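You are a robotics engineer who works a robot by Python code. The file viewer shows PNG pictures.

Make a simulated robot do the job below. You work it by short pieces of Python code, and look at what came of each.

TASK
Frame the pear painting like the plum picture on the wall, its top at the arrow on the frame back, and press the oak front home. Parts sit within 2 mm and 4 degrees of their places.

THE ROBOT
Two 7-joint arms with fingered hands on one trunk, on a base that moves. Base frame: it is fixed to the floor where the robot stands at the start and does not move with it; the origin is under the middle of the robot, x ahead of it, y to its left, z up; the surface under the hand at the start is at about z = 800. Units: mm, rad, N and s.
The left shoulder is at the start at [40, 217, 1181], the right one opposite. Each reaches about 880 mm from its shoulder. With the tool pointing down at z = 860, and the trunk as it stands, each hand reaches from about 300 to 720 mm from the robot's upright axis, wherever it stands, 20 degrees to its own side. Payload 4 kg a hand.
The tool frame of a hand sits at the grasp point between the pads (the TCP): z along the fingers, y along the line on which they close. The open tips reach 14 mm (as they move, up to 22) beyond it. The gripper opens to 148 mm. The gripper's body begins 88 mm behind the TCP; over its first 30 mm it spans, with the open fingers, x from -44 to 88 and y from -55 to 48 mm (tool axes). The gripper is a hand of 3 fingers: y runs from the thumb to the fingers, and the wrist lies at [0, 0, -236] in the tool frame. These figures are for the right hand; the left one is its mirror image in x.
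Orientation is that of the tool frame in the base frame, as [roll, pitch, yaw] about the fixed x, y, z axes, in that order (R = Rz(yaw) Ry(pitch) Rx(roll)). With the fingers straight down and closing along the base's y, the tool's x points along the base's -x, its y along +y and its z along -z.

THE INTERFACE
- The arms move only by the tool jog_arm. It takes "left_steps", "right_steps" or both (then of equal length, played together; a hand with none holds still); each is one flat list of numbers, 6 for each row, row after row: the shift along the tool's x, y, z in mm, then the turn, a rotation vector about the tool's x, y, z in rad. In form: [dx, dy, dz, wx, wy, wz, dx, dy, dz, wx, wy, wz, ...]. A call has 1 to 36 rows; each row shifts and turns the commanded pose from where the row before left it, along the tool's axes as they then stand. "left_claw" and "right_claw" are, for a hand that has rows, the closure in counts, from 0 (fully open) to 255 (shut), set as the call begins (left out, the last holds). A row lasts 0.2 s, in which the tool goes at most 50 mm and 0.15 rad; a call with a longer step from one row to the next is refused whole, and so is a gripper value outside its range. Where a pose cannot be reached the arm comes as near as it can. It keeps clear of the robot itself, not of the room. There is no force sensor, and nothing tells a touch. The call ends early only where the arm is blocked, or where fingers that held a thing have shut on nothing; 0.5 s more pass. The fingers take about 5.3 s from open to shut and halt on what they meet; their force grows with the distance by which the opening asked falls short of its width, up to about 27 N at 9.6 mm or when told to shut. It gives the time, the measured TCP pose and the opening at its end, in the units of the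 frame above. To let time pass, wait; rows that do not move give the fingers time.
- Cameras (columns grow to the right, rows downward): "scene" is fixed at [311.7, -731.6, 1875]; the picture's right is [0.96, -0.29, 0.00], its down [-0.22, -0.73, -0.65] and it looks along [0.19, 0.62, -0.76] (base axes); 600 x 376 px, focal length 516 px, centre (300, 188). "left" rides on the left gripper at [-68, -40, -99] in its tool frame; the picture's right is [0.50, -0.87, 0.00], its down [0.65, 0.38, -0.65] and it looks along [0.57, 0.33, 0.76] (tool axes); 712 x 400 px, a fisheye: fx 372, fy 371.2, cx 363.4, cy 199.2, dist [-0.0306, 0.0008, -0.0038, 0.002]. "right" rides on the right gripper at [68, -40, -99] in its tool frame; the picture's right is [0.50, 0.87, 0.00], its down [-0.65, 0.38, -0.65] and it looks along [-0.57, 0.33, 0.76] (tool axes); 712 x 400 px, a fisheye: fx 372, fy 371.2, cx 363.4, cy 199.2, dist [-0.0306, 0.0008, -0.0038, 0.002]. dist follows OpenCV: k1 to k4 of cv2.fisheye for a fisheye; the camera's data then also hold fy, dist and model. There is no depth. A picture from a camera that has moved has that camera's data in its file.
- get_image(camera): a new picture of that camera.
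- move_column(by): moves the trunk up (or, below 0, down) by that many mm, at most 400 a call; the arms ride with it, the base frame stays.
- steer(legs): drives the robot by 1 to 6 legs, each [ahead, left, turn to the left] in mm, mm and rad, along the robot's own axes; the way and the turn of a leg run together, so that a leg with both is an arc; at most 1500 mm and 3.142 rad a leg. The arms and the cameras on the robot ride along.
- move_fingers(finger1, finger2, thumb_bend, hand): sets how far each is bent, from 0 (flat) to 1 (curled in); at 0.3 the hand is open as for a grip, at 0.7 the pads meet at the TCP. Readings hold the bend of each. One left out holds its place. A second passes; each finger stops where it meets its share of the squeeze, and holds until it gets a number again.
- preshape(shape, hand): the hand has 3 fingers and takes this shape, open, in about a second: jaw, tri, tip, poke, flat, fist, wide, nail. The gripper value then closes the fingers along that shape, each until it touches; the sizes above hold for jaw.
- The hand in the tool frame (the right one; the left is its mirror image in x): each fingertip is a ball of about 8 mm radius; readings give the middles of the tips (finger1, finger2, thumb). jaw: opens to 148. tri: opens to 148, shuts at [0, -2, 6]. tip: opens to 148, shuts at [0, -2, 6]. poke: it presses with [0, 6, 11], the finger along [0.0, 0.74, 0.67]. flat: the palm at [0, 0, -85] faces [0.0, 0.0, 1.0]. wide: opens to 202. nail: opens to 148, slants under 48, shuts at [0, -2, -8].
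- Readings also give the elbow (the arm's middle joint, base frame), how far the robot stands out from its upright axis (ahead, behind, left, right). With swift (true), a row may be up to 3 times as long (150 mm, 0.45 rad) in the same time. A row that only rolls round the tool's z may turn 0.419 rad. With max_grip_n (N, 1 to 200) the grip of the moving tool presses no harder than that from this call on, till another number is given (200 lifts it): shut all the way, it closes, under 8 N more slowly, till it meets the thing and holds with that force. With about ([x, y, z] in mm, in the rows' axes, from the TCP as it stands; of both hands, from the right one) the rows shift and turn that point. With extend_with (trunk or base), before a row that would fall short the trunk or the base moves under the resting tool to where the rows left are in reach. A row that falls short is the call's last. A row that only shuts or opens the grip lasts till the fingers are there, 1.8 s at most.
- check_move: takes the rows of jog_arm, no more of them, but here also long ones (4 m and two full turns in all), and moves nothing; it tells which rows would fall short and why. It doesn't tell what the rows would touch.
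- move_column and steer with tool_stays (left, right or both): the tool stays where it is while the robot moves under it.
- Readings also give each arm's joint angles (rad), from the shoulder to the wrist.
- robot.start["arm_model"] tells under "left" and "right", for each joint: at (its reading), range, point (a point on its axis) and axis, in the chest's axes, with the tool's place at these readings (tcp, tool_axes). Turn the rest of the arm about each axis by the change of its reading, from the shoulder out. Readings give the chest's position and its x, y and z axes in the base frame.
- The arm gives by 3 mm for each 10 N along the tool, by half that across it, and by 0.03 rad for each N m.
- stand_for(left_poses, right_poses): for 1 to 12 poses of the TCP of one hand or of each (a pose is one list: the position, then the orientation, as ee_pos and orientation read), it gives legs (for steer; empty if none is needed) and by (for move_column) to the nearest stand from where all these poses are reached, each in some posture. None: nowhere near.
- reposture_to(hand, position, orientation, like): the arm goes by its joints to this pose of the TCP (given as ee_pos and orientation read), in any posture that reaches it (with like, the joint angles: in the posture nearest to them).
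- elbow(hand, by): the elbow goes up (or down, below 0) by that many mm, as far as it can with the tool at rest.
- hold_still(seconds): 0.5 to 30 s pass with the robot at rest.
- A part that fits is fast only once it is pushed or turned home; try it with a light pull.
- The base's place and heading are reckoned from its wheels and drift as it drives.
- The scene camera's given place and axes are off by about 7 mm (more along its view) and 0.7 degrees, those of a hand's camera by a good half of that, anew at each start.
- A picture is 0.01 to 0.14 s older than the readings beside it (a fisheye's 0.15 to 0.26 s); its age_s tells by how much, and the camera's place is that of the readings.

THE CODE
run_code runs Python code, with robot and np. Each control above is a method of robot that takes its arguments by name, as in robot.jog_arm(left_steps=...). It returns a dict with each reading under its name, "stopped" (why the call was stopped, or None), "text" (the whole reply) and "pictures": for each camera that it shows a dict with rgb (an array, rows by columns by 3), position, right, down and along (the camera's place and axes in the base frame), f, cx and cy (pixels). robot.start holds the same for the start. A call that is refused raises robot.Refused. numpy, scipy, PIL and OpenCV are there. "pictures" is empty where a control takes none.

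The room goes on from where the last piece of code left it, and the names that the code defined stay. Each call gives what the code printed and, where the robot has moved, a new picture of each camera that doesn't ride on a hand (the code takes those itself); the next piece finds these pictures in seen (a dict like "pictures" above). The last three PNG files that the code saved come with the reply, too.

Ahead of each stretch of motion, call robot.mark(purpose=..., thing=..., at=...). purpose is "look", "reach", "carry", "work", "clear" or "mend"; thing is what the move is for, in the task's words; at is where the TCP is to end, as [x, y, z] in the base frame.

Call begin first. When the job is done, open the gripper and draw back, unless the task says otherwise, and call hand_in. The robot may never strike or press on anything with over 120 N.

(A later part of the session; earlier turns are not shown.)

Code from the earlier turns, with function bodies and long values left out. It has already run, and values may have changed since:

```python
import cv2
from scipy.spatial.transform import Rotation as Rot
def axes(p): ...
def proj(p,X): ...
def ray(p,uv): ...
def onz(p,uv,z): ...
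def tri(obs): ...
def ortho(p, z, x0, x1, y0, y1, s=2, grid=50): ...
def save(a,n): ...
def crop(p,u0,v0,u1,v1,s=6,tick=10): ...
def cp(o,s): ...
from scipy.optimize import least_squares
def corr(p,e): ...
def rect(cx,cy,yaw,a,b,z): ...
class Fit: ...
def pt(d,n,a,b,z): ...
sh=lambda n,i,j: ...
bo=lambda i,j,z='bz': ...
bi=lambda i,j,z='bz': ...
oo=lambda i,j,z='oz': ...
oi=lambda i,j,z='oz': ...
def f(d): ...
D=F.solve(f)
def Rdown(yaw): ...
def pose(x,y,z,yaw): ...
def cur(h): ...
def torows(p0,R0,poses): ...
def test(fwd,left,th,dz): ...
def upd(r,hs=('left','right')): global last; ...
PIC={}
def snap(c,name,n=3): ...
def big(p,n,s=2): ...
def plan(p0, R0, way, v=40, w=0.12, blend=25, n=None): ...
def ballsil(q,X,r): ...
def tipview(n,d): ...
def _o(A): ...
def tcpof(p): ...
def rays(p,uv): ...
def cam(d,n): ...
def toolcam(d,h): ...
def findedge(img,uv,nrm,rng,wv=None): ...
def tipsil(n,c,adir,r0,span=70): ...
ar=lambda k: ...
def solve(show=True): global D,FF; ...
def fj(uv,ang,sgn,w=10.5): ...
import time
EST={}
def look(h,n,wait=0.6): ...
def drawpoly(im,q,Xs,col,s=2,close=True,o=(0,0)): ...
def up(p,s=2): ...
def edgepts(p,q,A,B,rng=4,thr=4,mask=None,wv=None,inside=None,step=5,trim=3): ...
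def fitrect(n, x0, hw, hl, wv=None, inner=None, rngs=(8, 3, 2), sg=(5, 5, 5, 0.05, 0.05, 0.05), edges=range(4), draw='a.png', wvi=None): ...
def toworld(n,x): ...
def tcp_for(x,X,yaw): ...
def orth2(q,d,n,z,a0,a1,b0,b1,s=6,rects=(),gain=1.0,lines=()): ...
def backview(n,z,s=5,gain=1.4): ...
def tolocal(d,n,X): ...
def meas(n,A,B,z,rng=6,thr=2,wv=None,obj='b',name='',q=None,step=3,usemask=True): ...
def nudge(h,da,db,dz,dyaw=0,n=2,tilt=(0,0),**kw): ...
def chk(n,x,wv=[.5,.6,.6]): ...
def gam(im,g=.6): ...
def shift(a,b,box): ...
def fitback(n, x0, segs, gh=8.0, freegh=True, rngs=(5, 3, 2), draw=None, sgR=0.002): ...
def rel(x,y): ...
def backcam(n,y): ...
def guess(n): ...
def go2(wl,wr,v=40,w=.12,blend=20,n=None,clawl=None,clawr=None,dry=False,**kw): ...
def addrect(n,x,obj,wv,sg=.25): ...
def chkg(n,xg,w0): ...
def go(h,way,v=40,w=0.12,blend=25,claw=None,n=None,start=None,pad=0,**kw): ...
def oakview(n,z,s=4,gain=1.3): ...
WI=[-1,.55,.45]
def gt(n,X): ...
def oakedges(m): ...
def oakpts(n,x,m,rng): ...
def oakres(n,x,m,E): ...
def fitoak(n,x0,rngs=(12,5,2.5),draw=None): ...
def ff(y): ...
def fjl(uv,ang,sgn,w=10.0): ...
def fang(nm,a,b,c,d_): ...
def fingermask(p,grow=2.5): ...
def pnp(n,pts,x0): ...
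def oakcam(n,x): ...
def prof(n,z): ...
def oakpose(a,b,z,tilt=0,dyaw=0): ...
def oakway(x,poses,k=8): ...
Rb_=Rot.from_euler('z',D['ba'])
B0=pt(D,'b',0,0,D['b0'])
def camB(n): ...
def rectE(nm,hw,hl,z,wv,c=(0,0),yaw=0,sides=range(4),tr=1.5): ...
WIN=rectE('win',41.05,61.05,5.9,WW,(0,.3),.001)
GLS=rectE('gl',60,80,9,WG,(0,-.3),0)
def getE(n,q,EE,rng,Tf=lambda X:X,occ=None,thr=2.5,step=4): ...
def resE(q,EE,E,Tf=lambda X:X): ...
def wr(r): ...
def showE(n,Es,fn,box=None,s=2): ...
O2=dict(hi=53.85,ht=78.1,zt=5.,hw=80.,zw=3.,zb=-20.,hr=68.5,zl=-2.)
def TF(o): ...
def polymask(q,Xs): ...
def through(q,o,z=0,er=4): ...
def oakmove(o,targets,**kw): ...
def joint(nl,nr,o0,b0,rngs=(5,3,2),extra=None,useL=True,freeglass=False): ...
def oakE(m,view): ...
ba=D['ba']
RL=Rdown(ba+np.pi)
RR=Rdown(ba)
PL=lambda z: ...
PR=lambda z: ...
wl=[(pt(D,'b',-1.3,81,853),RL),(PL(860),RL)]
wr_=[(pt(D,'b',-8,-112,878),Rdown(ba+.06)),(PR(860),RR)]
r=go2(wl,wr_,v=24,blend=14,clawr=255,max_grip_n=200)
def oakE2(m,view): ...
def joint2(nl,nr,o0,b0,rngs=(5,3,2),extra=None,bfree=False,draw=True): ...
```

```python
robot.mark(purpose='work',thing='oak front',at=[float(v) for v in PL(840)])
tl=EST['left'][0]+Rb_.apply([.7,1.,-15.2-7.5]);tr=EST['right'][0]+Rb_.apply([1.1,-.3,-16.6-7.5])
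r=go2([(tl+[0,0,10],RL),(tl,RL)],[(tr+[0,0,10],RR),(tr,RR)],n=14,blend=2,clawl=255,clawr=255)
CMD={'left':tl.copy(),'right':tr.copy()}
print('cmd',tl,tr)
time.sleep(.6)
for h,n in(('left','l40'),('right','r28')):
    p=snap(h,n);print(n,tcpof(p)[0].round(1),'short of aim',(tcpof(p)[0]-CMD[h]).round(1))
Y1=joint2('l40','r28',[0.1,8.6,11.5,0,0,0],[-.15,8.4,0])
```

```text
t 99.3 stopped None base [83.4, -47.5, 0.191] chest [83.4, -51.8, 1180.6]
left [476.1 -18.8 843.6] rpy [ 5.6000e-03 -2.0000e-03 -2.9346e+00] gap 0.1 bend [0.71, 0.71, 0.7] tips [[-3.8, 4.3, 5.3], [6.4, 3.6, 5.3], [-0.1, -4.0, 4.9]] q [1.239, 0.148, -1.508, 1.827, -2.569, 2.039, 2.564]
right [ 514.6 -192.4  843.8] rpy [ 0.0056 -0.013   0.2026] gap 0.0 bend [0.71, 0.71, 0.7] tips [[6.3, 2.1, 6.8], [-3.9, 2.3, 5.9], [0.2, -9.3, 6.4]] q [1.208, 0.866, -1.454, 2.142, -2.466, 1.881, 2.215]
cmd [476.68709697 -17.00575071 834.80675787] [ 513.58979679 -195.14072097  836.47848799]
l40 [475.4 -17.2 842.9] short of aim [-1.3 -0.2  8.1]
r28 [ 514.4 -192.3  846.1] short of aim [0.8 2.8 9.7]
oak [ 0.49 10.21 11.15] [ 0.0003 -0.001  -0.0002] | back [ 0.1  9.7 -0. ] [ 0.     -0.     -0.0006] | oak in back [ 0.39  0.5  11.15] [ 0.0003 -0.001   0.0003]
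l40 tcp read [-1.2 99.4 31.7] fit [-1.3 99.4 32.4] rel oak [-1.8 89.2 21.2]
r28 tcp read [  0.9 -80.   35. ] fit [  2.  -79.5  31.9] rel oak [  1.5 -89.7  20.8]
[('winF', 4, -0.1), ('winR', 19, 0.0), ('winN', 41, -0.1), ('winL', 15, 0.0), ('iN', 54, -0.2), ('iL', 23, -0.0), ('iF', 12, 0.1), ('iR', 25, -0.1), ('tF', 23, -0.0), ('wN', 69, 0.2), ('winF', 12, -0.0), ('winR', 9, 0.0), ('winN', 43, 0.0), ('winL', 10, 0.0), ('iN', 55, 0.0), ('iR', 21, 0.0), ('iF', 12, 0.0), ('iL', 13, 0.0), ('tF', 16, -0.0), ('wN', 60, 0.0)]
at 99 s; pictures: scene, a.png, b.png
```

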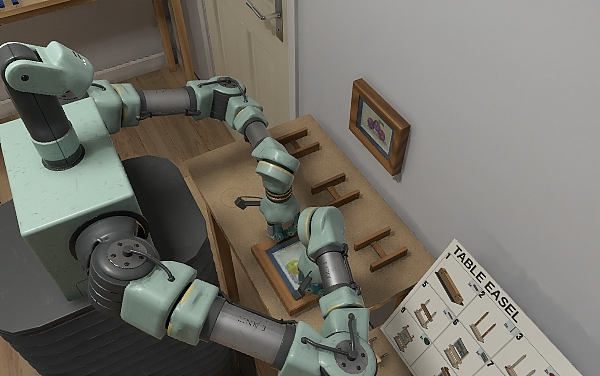

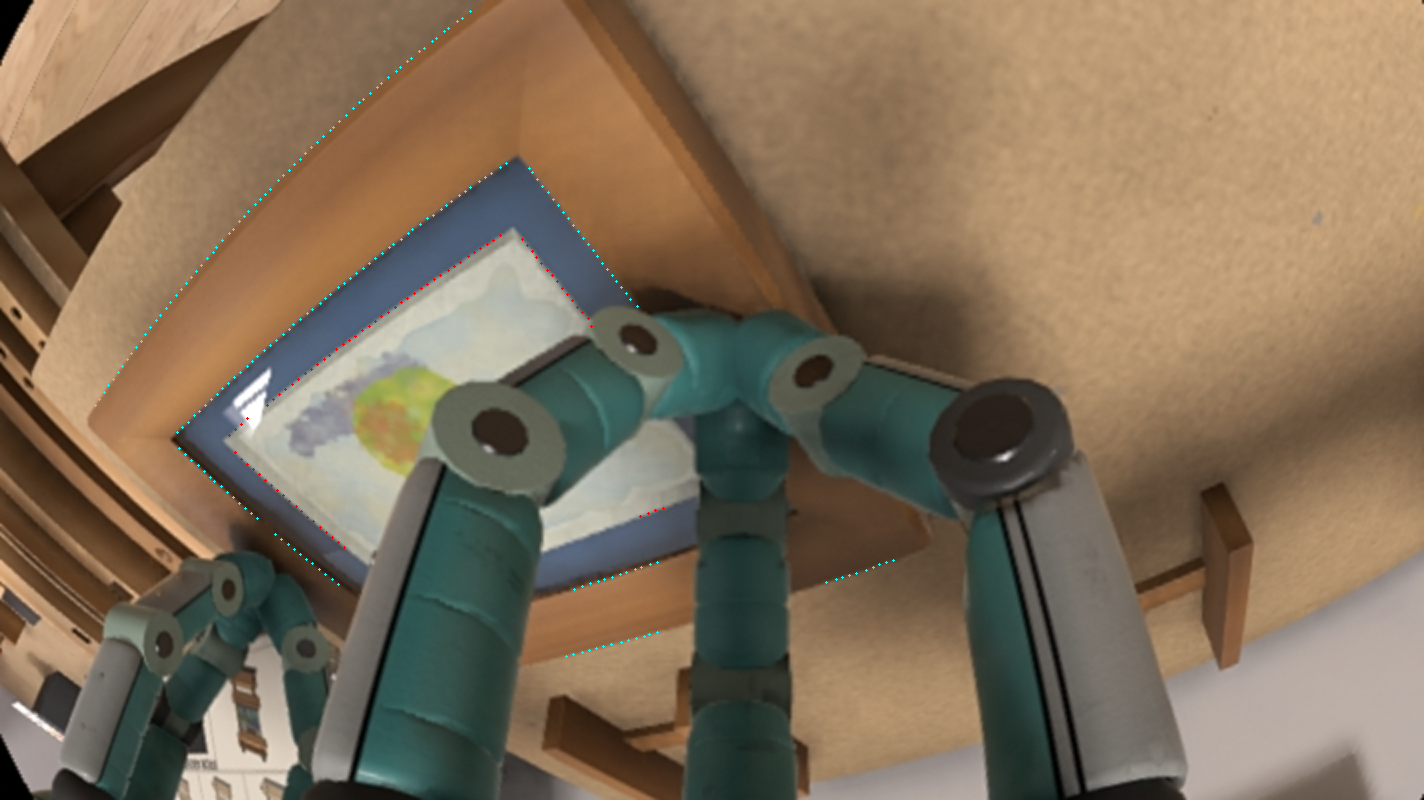

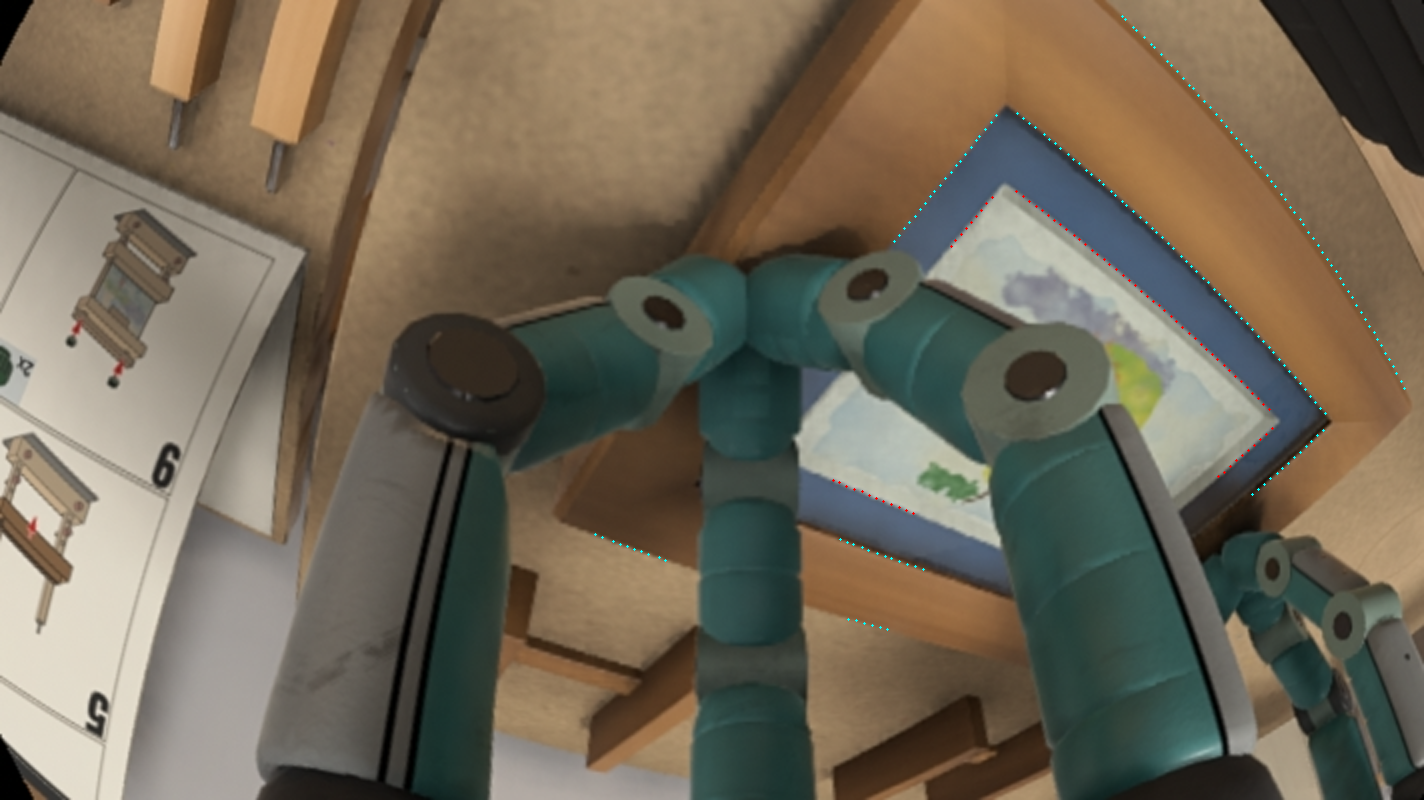

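```python
tl=CMD['left']+[0,0,-3];tr=CMD['right']+[0,0,-3]
r=upd(robot.jog_arm(left_steps=[0,0,1.,0,0,0]*3+[0.]*6,right_steps=[0,0,1.,0,0,0]*3+[0.]*6))
CMD={'left':tl.copy(),'right':tr.copy()};EST['left']=(tl,RL);EST['right']=(tr,RR)
time.sleep(.4)
for h,n in(('left','l41'),('right','r29')):
    p=snap(h,n);print(n,tcpof(p)[0].round(1),'short of aim',(tcpof(p)[0]-CMD[h]).round(1))
Y2=joint2('l41','r29',[0.5,10.2,11.1,0,0,0],[.1,9.7,0])
```

```text
t 100.8 stopped None base [83.5, -47.5, 0.191] chest [82.7, -52.3, 1180.1]
left [476.1 -18.8 843.6] rpy [ 0.0036  0.     -2.9336] gap 0.1 bend [0.71, 0.71, 0.7] tips [[-3.8, 4.3, 5.3], [6.4, 3.6, 5.3], [-0.1, -4.0, 4.9]] q [1.239, 0.147, -1.508, 1.824, -2.569, 2.039, 2.562]
right [ 514.6 -192.5  843.7] rpy [ 0.0046 -0.012   0.2056] gap 0.0 bend [0.71, 0.71, 0.7] tips [[6.0, 0.7, 6.2], [-4.2, 1.4, 5.3], [0.2, -9.3, 6.4]] q [1.208, 0.864, -1.456, 2.138, -2.468, 1.883, 2.211]
l41 [475.4 -17.3 842.8] short of aim [-1.3 -0.3 11. ]
r29 [ 514.3 -192.7  843.9] short of aim [ 0.7  2.5 10.4]
oak [-0.08  9.99 11.17] [-0.0001 -0.0013 -0.0007] | back [-0.46  9.47 -0.  ] [-0.     -0.     -0.0008] | oak in back [ 0.38  0.52 11.17] [-0.0001 -0.0013  0.0001]
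l41 tcp read [-1.2 99.4 31.7] fit [-1.9 99.4 32.5] rel oak [-1.8 89.4 21.3]
r29 tcp read [  0.8 -80.3  32.7] fit [  1.4 -79.8  31.9] rel oak [  1.5 -89.8  20.7]
[('winF', 5, -0.1), ('winR', 19, 0.0), ('winN', 40, -0.1), ('winL', 16, 0.0), ('iN', 54, -0.1), ('iL', 23, 0.0), ('iF', 12, 0.1), ('iR', 27, -0.1), ('tF', 23, -0.0), ('wN', 69, 0.2), ('winF', 8, -0.0), ('winN', 31, 0.0), ('winL', 11, 0.0), ('iN', 55, 0.0), ('iR', 16, 0.0), ('iF', 9, 0.1), ('iL', 13, -0.0), ('tF', 16, -0.1), ('wN', 60, -0.0)]
at 101 s; pictures: scene, a.png, b.png
```

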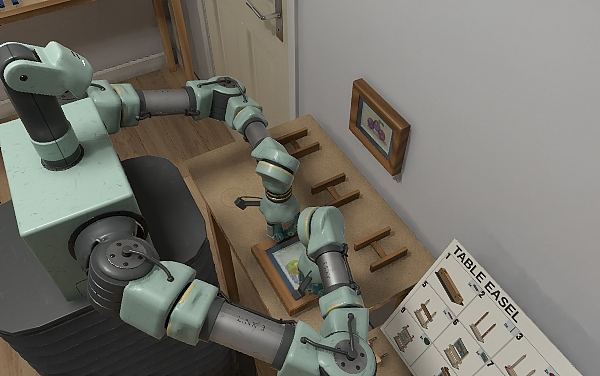

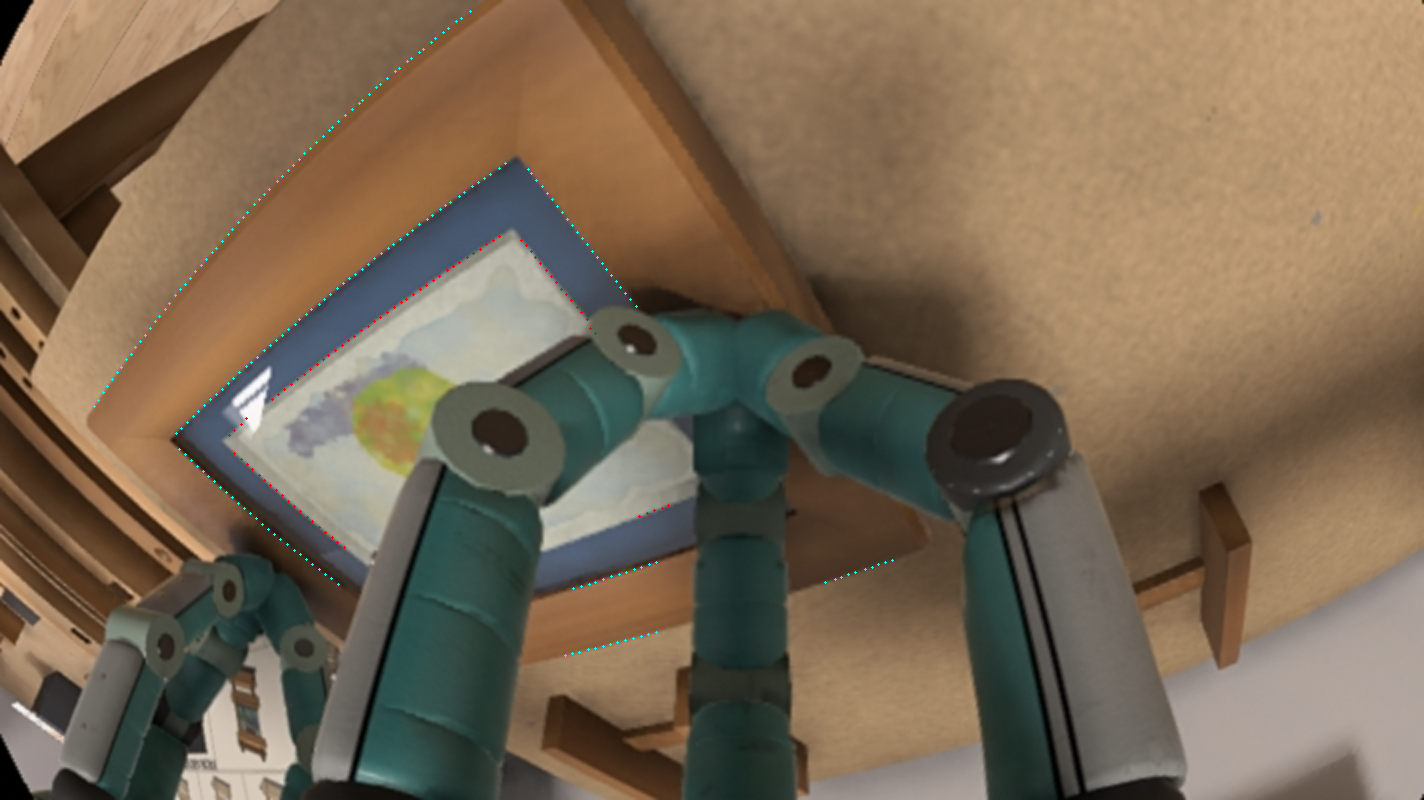

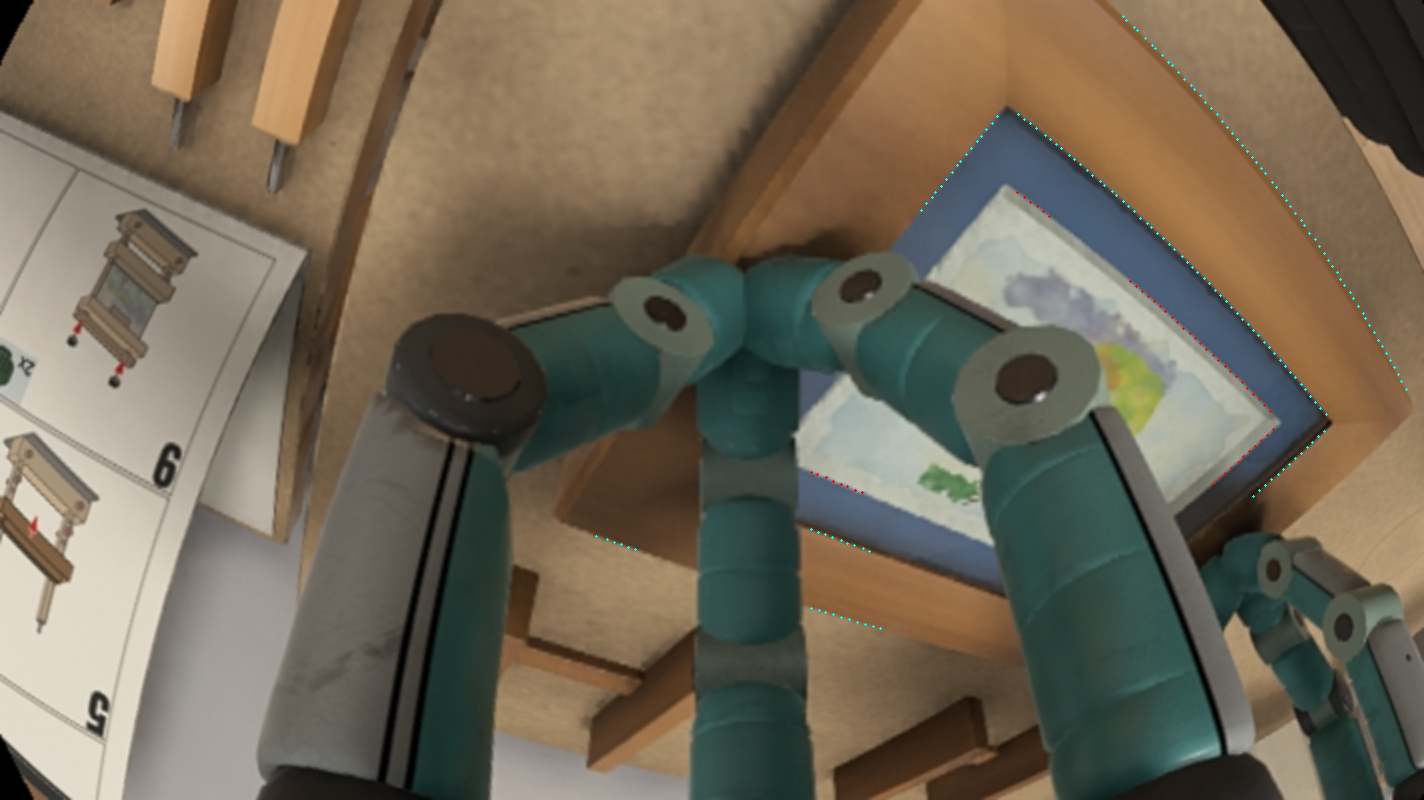

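```python
robot.mark(purpose='work',thing='oak front',at=[float(v) for v in CMD['left']+[0,0,21]])
r=go2([(CMD['left']+[0,0,21],RL)],[(CMD['right']+[0,0,21],RR)],n=4,blend=1)
look('left','l42',.8);look('right','r30',.2)
Y3=joint2('l42','r30',[0.,10.,11.1,0,0,0],[-.3,9.5,0])
```

```text
t 102.5 stopped None base [83.5, -47.5, 0.191] chest [87.9, -50.8, 1180.4]
left [476.3 -16.9 852.5] rpy [ 1.6000e-03 -2.0000e-03 -2.9316e+00] gap 0.1 bend [0.71, 0.71, 0.7] tips [[-3.6, 4.3, 5.4], [6.4, 3.6, 5.3], [-0.1, -4.0, 4.9]] q [1.26, 0.148, -1.499, 1.848, -2.56, 2.059, 2.573]
right [ 515.6 -193.   854.9] rpy [ 0.0016 -0.003   0.2036] gap 0.0 bend [0.71, 0.71, 0.7] tips [[6.0, 0.7, 6.2], [-4.1, 1.7, 6.5], [-0.4, -7.6, 6.2]] q [1.234, 0.867, -1.449, 2.162, -2.452, 1.916, 2.213]
l42 tcp [477.3 -18.3 853.2] [ 1.7000e-03 -1.7000e-03 -2.9326e+00]
r30 tcp [ 514.7 -192.3  854.1] [ 0.0029 -0.0044  0.204 ]
oak [ 0.58  8.85 11.17] [ 0.0006 -0.0015 -0.0013] | back [0.17 8.35 0.  ] [-0.     -0.     -0.0018] | oak in back [ 0.41  0.49 11.17] [ 0.0006 -0.0015  0.0005]
l42 tcp read [ 0.4 98.  42. ] fit [ 0.1 98.7 41.8] rel oak [-0.4 89.8 30.6]
r30 tcp read [  1.2 -80.   43. ] fit [  2.  -81.1  41.7] rel oak [  1.4 -89.9  30.5]
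[('winR', 19, 0.0), ('winN', 43, -0.1), ('winL', 16, 0.0), ('iN', 54, -0.1), ('iL', 28, -0.0), ('iF', 7, 0.0), ('iR', 26, -0.1), ('tF', 22, 0.0), ('wN', 65, 0.2), ('winF', 7, -0.1), ('winR', 7, 0.0), ('winN', 38, 0.1), ('winL', 10, 0.0), ('iN', 55, -0.0), ('iR', 19, 0.0), ('iF', 7, 0.1), ('iL', 16, 0.0), ('tF', 15, -0.1), ('wN', 58, -0.0)]
at 102 s; pictures: scene, a.png, b.png
```

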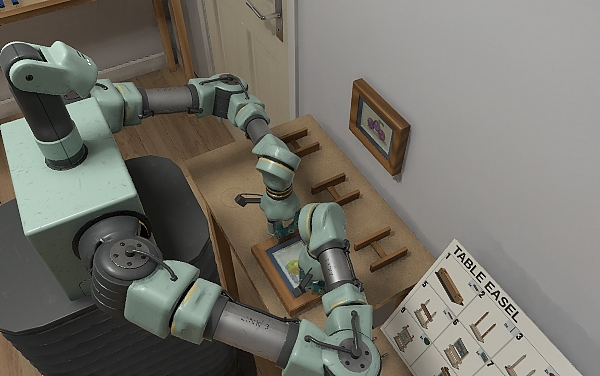

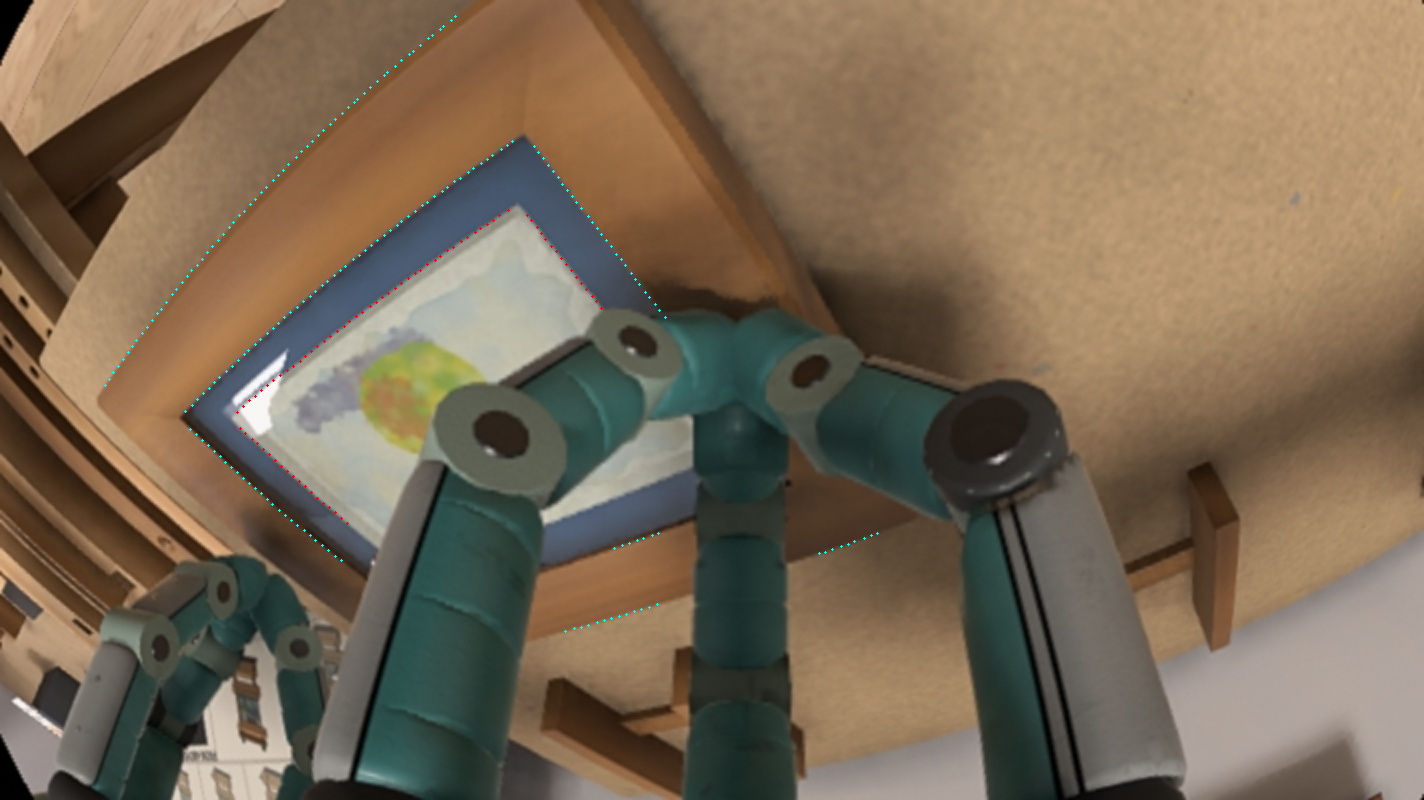

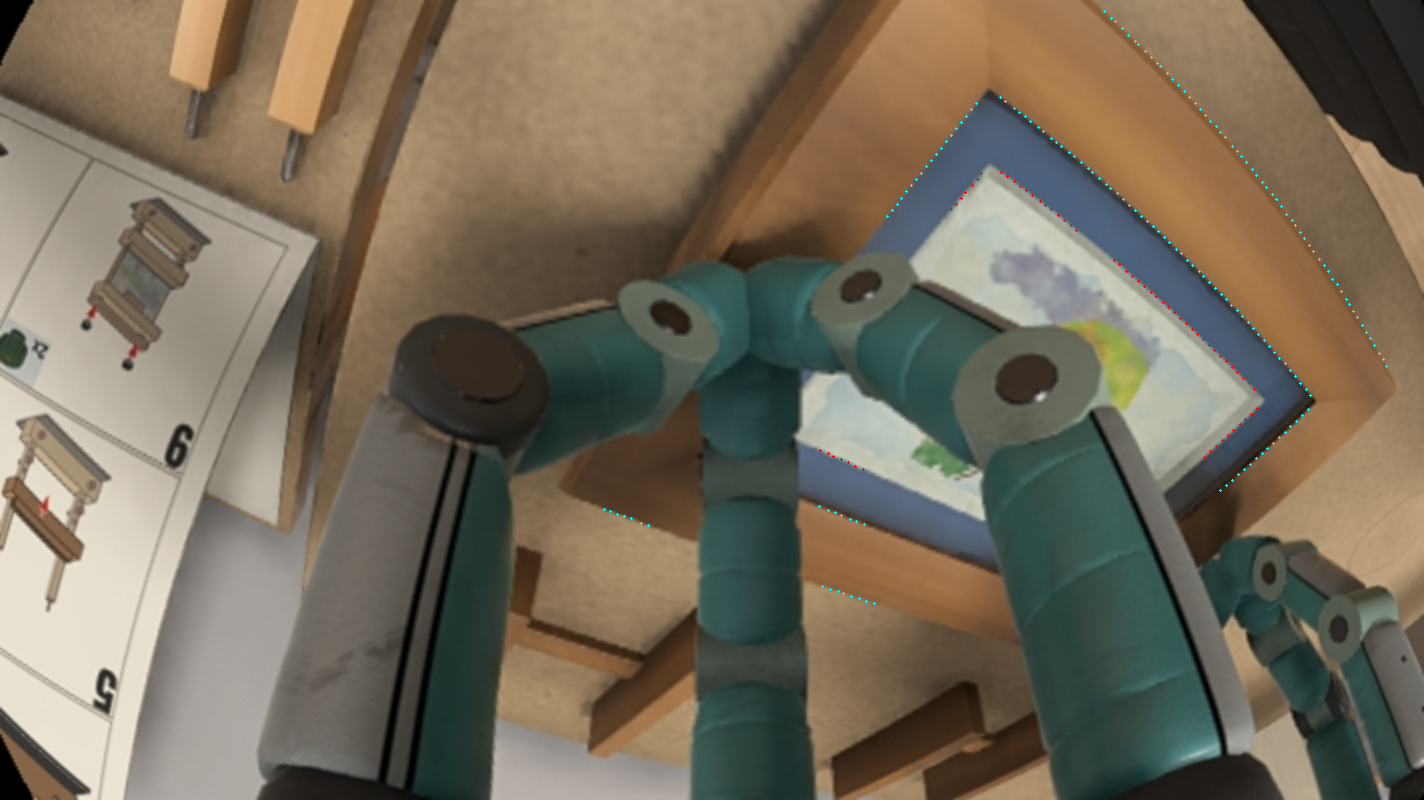

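```python
OK_=np.array([0.4,8.8,11.17])
W=lambda a,b,h:B0+Rb_.apply(OK_+[a,b,h])
RLt=Rot.from_rotvec(Rb_.apply([-.32,0,0]))*RL;RRt=Rot.from_rotvec(Rb_.apply([.32,0,0]))*RR
T_=np.array([0,-42,6.])
EST['left']=(W(-.3,89.7,30.6),EST['left'][1]);EST['right']=(W(1.4,-89.7,30.8),EST['right'][1])
gl=W(0,114,-6)-RLt.apply(T_);gr=W(0,-114,-6)-RRt.apply(T_)
robot.mark(purpose='reach',thing='oak front',at=[float(v) for v in gl])
r=go2([(W(0,84,29),RLt),(gl,RLt)],[(W(0,-84,29),RRt),(gr,RRt)],v=4,w=.045,blend=5,n=14,clawl=170,clawr=170)
if r:
    look('left','l43',.6);look('right','r31',.2)
    Y4=joint2('l43','r31',[0.5,8.8,11.1,0,0,0],[.1,8.3,0])
```

```text
t 105.8 stopped None base [83.5, -47.5, 0.191] chest [87.4, -50.8, 1180.4]
left [480.3 -29.2 835.2] rpy [ 0.3166  0.005  -2.9346] gap 67.7 bend [0.51, 0.52, 0.52] tips [[-37.0, 21.6, 6.4], [36.5, 21.5, 4.6], [0.0, -42.5, 5.9]] q [1.049, 0.295, -1.333, 1.957, -2.588, 1.805, 2.571]
right [ 510.7 -179.6  836.9] rpy [0.3166 0.003  0.2046] gap 66.7 bend [0.51, 0.51, 0.52] tips [[37.7, 21.3, 5.7], [-36.3, 21.4, 5.2], [-0.1, -41.8, 4.9]] q [1.004, 0.991, -1.243, 2.108, -2.211, 1.566, 2.133]
l43 tcp [478.7 -30.1 835.4] [ 0.3145  0.0046 -2.9366]
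r31 tcp [ 508.6 -181.   837.5] [0.3178 0.0019 0.2052]
oak [-0.45  8.44 11.13] [ 0.0011 -0.0015 -0.0002] | back [-0.78  7.89  0.  ] [-0.      0.     -0.0006] | oak in back [ 0.33  0.55 11.13] [ 0.0011 -0.0015  0.0004]
l43 tcp read [-0.6 86.1 24.3] fit [-0.8 86.2 24.6] rel oak [-0.3 77.7 13.5]
r31 tcp read [ -2.5 -67.7  26.3] fit [ -0.9 -69.4  25.2] rel oak [ -0.5 -77.8  14.1]
[('winF', 37, 0.0), ('winR', 6, -0.1), ('winN', 7, 0.0), ('winL', 40, 0.0), ('iN', 29, -0.1), ('iL', 58, -0.0), ('iF', 34, 0.1), ('iR', 5, -0.3), ('tF', 45, 0.0), ('wN', 48, 0.2), ('winF', 38, 0.0), ('winR', 44, 0.0), ('winN', 6, 0.1), ('winL', 13, 0.0), ('iN', 21, 0.0), ('iR', 62, -0.0), ('iF', 33, -0.0), ('iL', 12, 0.0), ('tF', 44, -0.1), ('wN', 42, -0.1)]
at 106 s; pictures: scene, a.png, b.png
```

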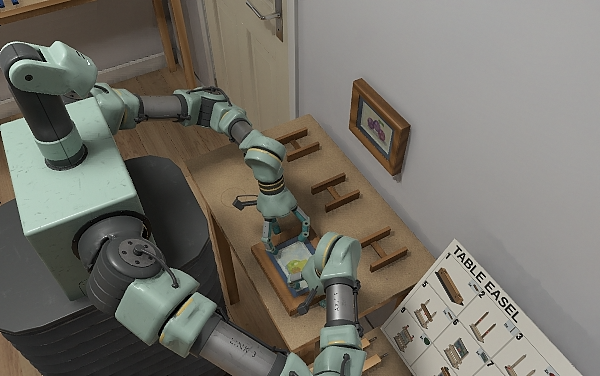

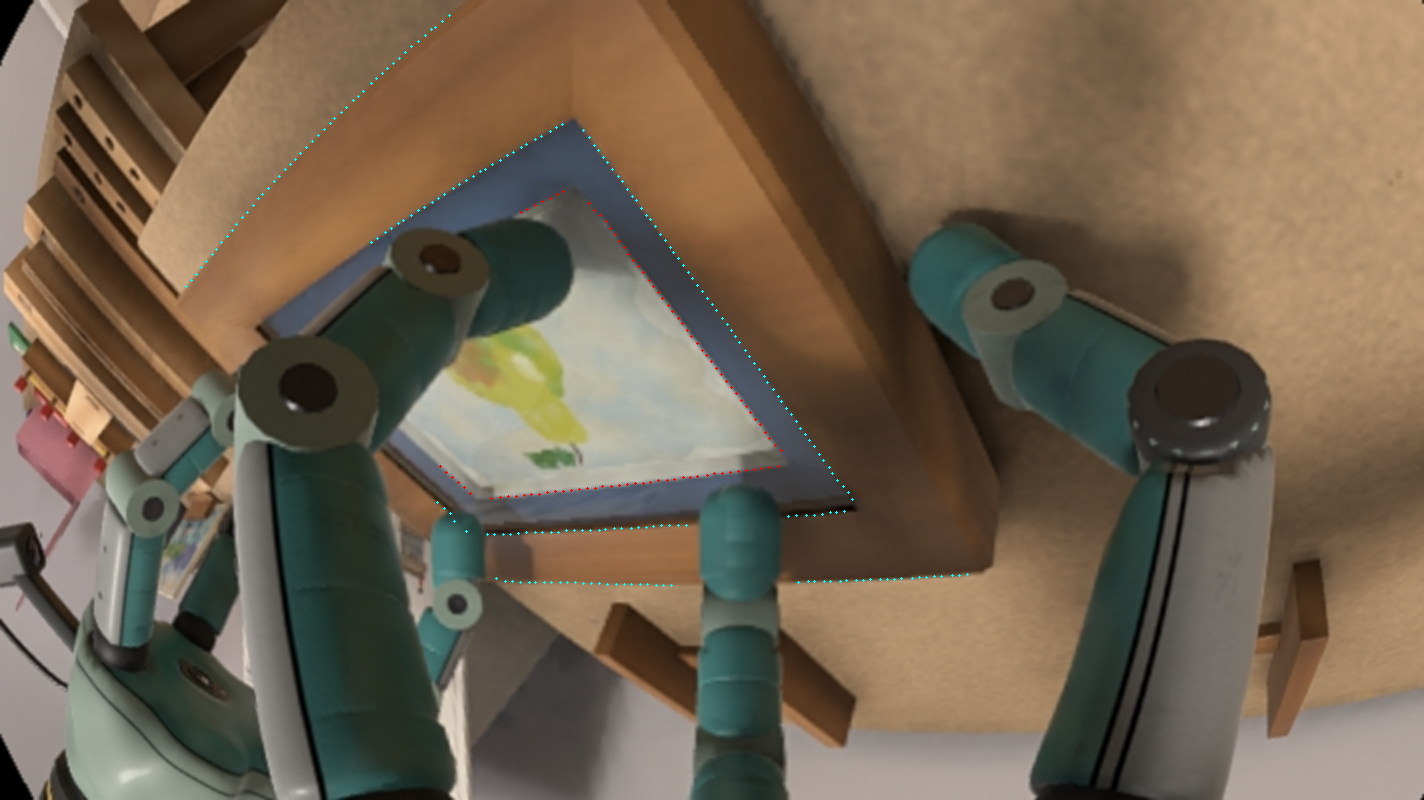

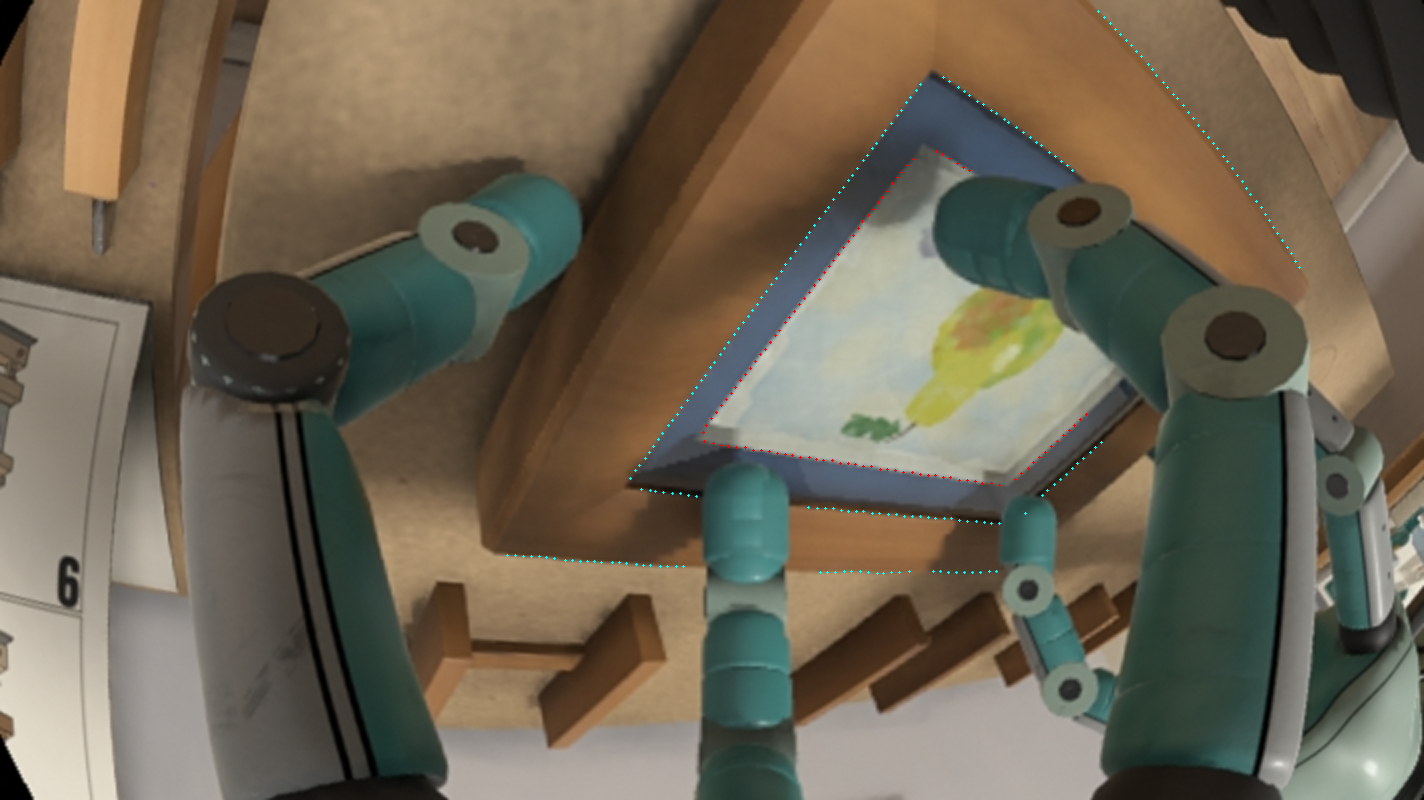

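```python
gl=EST['left'][0]+Rb_.apply([.3,-12,-1]);gr=EST['right'][0]+Rb_.apply([.5,12,-1.6])
robot.mark(purpose='work',thing='oak front',at=[float(v) for v in gl+[0,0,7]])
r=go2([(gl,EST['left'][1])],[(gr,EST['right'][1])],n=5,blend=1)
time.sleep(.5);snap('left','l44');snap('right','r32')
Y5=joint2('l44','r32',[0.,8.5,11.1,0,0,0],[-.4,8.,0],bfree=True)
```

```text
t 107.4 stopped None base [83.5, -47.5, 0.191] chest [87.4, -51.8, 1181.1]
left [482.2 -40.6 834.5] rpy [ 0.3106  0.003  -2.9356] gap 69.8 bend [0.51, 0.52, 0.51] tips [[-37.0, 21.6, 6.4], [36.5, 21.5, 4.6], [0.3, -43.6, 6.2]] q [1.054, 0.26, -1.34, 1.929, -2.595, 1.812, 2.578]
right [ 506.6 -169.4  835.5] rpy [0.3136 0.     0.2036] gap 69.5 bend [0.51, 0.51, 0.51] tips [[37.7, 21.3, 5.7], [-36.3, 21.4, 5.2], [0.1, -44.5, 5.8]] q [1.004, 0.963, -1.25, 2.115, -2.238, 1.578, 2.164]
oak [-0.14  8.57 11.85] [ 0.0004 -0.001  -0.0002] | back [-0.5   8.01  0.76] [-0.0012  0.0017 -0.0014] | oak in back [ 0.33  0.55 11.09] [ 0.0016 -0.0027  0.0012]
l44 tcp read [ 0.6 74.8 23.7] fit [ 0.  75.1 24.2] rel oak [ 0.2 66.5 12.4]
r32 tcp read [ -1.5 -57.8  24.2] fit [ -0.9 -57.9  23.7] rel oak [ -0.8 -66.5  11.9]
[('winF', 40, -0.0), ('winR', 8, 0.0), ('winN', 13, -0.0), ('winL', 43, 0.1), ('iN', 40, -0.1), ('iL', 60, -0.0), ('iF', 34, 0.1), ('iR', 8, -0.3), ('tF', 48, 0.1), ('wN', 47, 0.2), ('winF', 39, 0.0), ('winR', 46, 0.1), ('winN', 11, 0.0), ('winL', 14, 0.1), ('iN', 28, 0.0), ('iR', 65, -0.1), ('iF', 34, -0.0), ('iL', 17, -0.1), ('tF', 47, -0.0), ('wN', 41, -0.0)]
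at 107 s; pictures: scene, a.png, b.png
```

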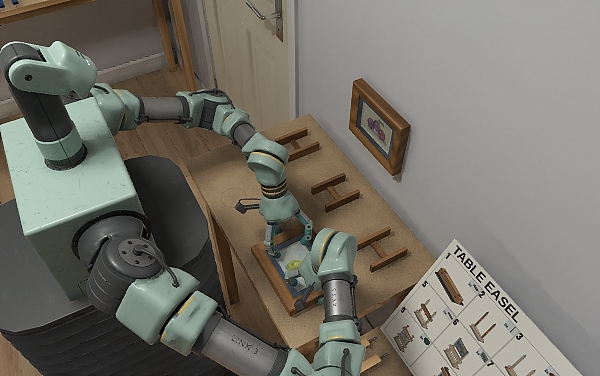

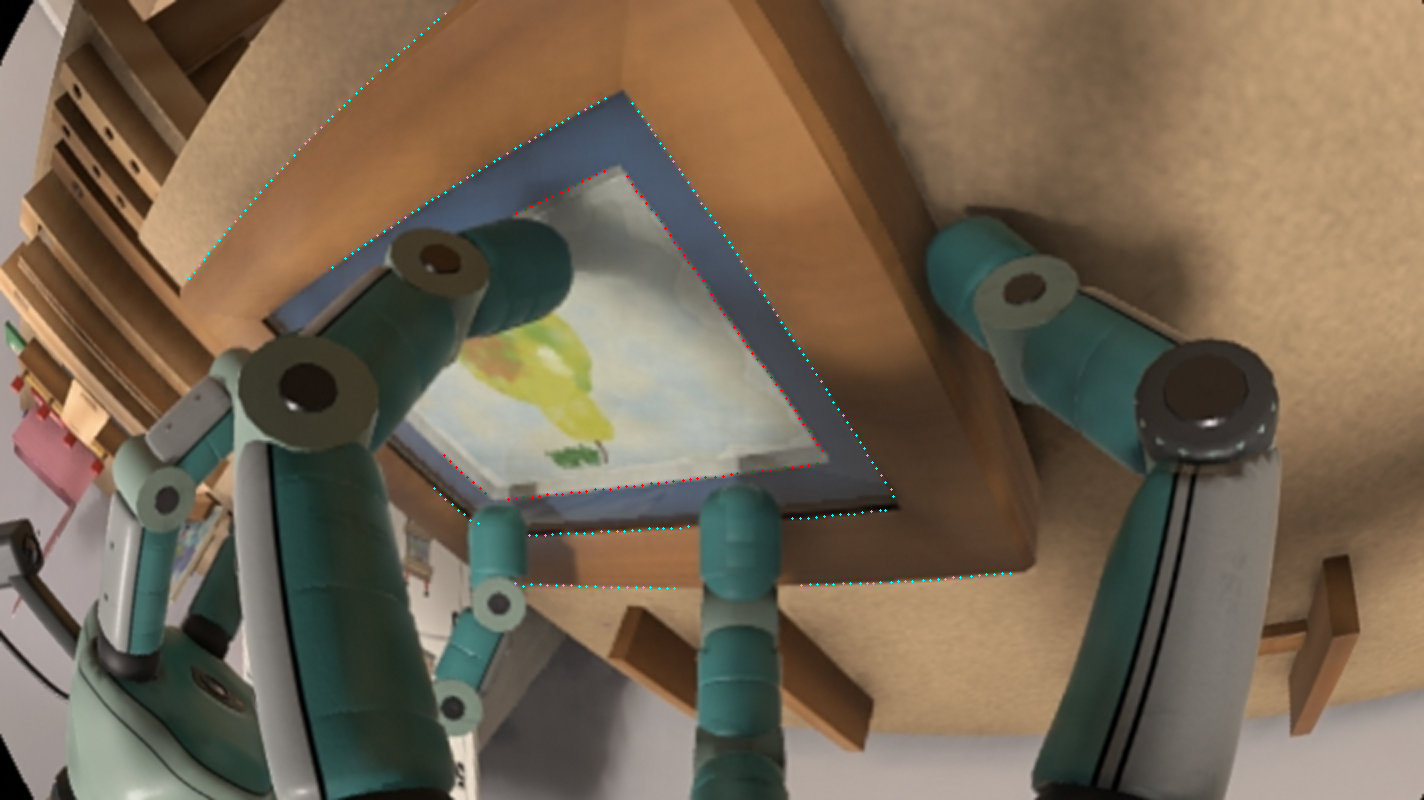

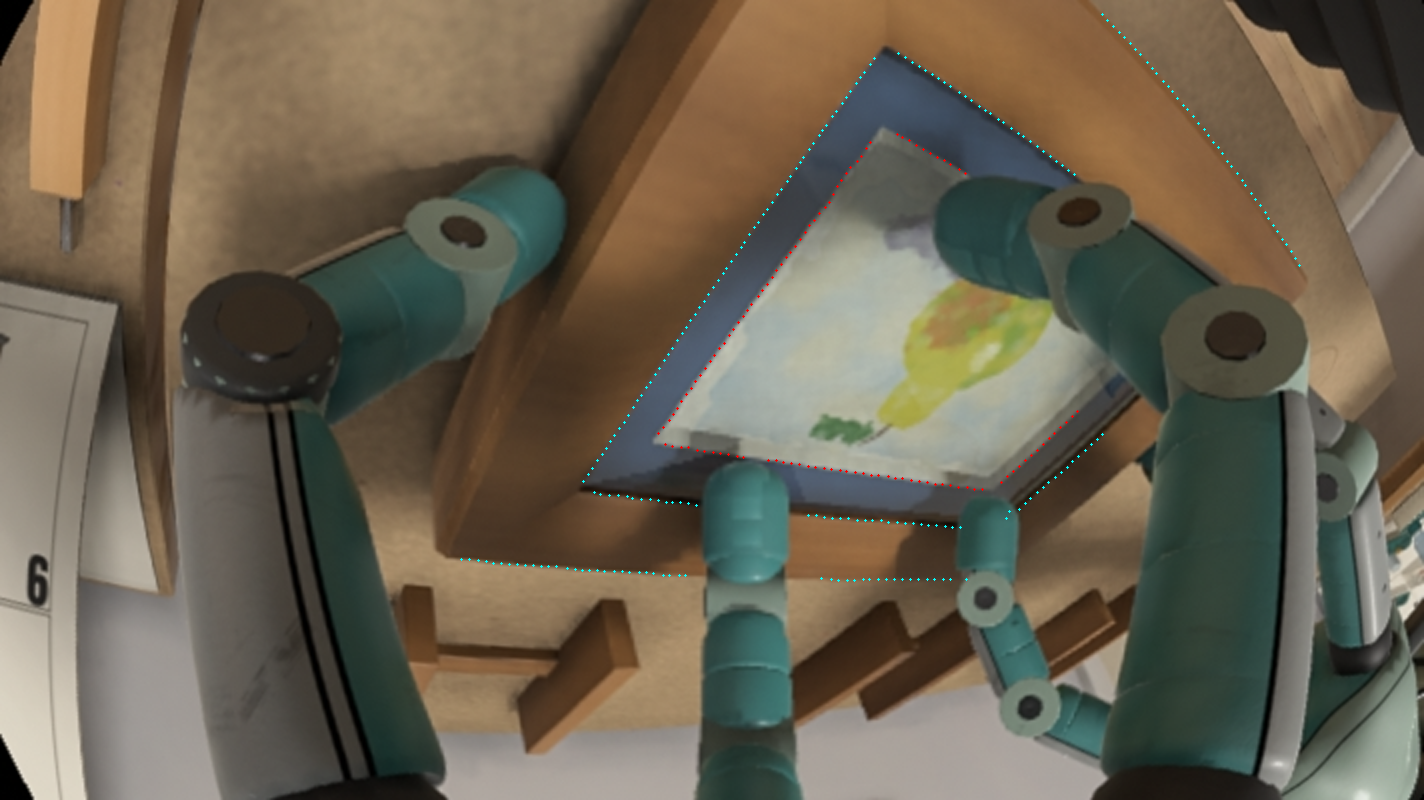

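```python
gl2=gl+Rb_.apply([0,-3,0]);gr2=gr+Rb_.apply([0,3,0]);Rl_,Rr_=EST['left'][1],EST['right'][1]
r=go2([(gl2,Rl_),(gl2+[0,0,8],Rl_)],[(gr2,Rr_),(gr2+[0,0,8],Rr_)],n=7,blend=.5)
time.sleep(.5);snap('left','l45');snap('right','r33')
Y6=joint2('l45','r33',[0.,8.5,18,0,0,0],[-.4,8.,7,0,0,0],rngs=(7,4,2),bfree=True)
```

```text
t 109.5 stopped None base [83.5, -47.5, 0.191] chest [86.9, -51.4, 1180.6]
left [483.4 -41.5 840. ] rpy [ 3.0660e-01  2.0000e-03 -2.9326e+00] gap 69.4 bend [0.51, 0.52, 0.51] tips [[-37.0, 21.6, 6.4], [36.5, 21.5, 4.6], [0.3, -43.6, 6.2]] q [1.065, 0.257, -1.337, 1.93, -2.59, 1.824, 2.58]
right [ 508.4 -169.2  840.9] rpy [0.3116 0.005  0.2016] gap 69.0 bend [0.51, 0.51, 0.51] tips [[37.7, 21.3, 5.7], [-36.3, 21.4, 5.2], [0.1, -44.5, 5.8]] q [1.018, 0.963, -1.246, 2.122, -2.234, 1.597, 2.168]
oak [ 0.34  8.65 16.79] [-0.0005 -0.0046 -0.0026] | back [0.01 8.09 5.68] [-0.0018 -0.0022 -0.0035] | oak in back [ 0.35  0.55 11.12] [ 0.0012 -0.0024  0.0009]
l45 tcp read [ 0.6 75.2 27.7] fit [ 0.9 75.3 29.3] rel oak [ 0.5 66.6 12.5]
r33 tcp read [ -0.7 -56.9  29.7] fit [ -0.4 -56.9  29.2] rel oak [ -0.7 -65.6  12.4]
[('winF', 40, 0.0), ('winR', 8, 0.1), ('winN', 13, -0.0), ('winL', 43, -0.0), ('iN', 47, -0.1), ('iL', 60, -0.0), ('iF', 34, 0.0), ('iR', 7, -0.3), ('tF', 48, -0.0), ('wN', 47, 0.1), ('winF', 41, 0.0), ('winR', 46, 0.1), ('winN', 12, 0.0), ('winL', 14, 0.1), ('iN', 29, 0.0), ('iR', 65, -0.1), ('iF', 33, -0.0), ('iL', 15, -0.1), ('tF', 45, 0.0), ('wN', 41, -0.0)]
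at 109 s; pictures: scene, a.png, b.png
```

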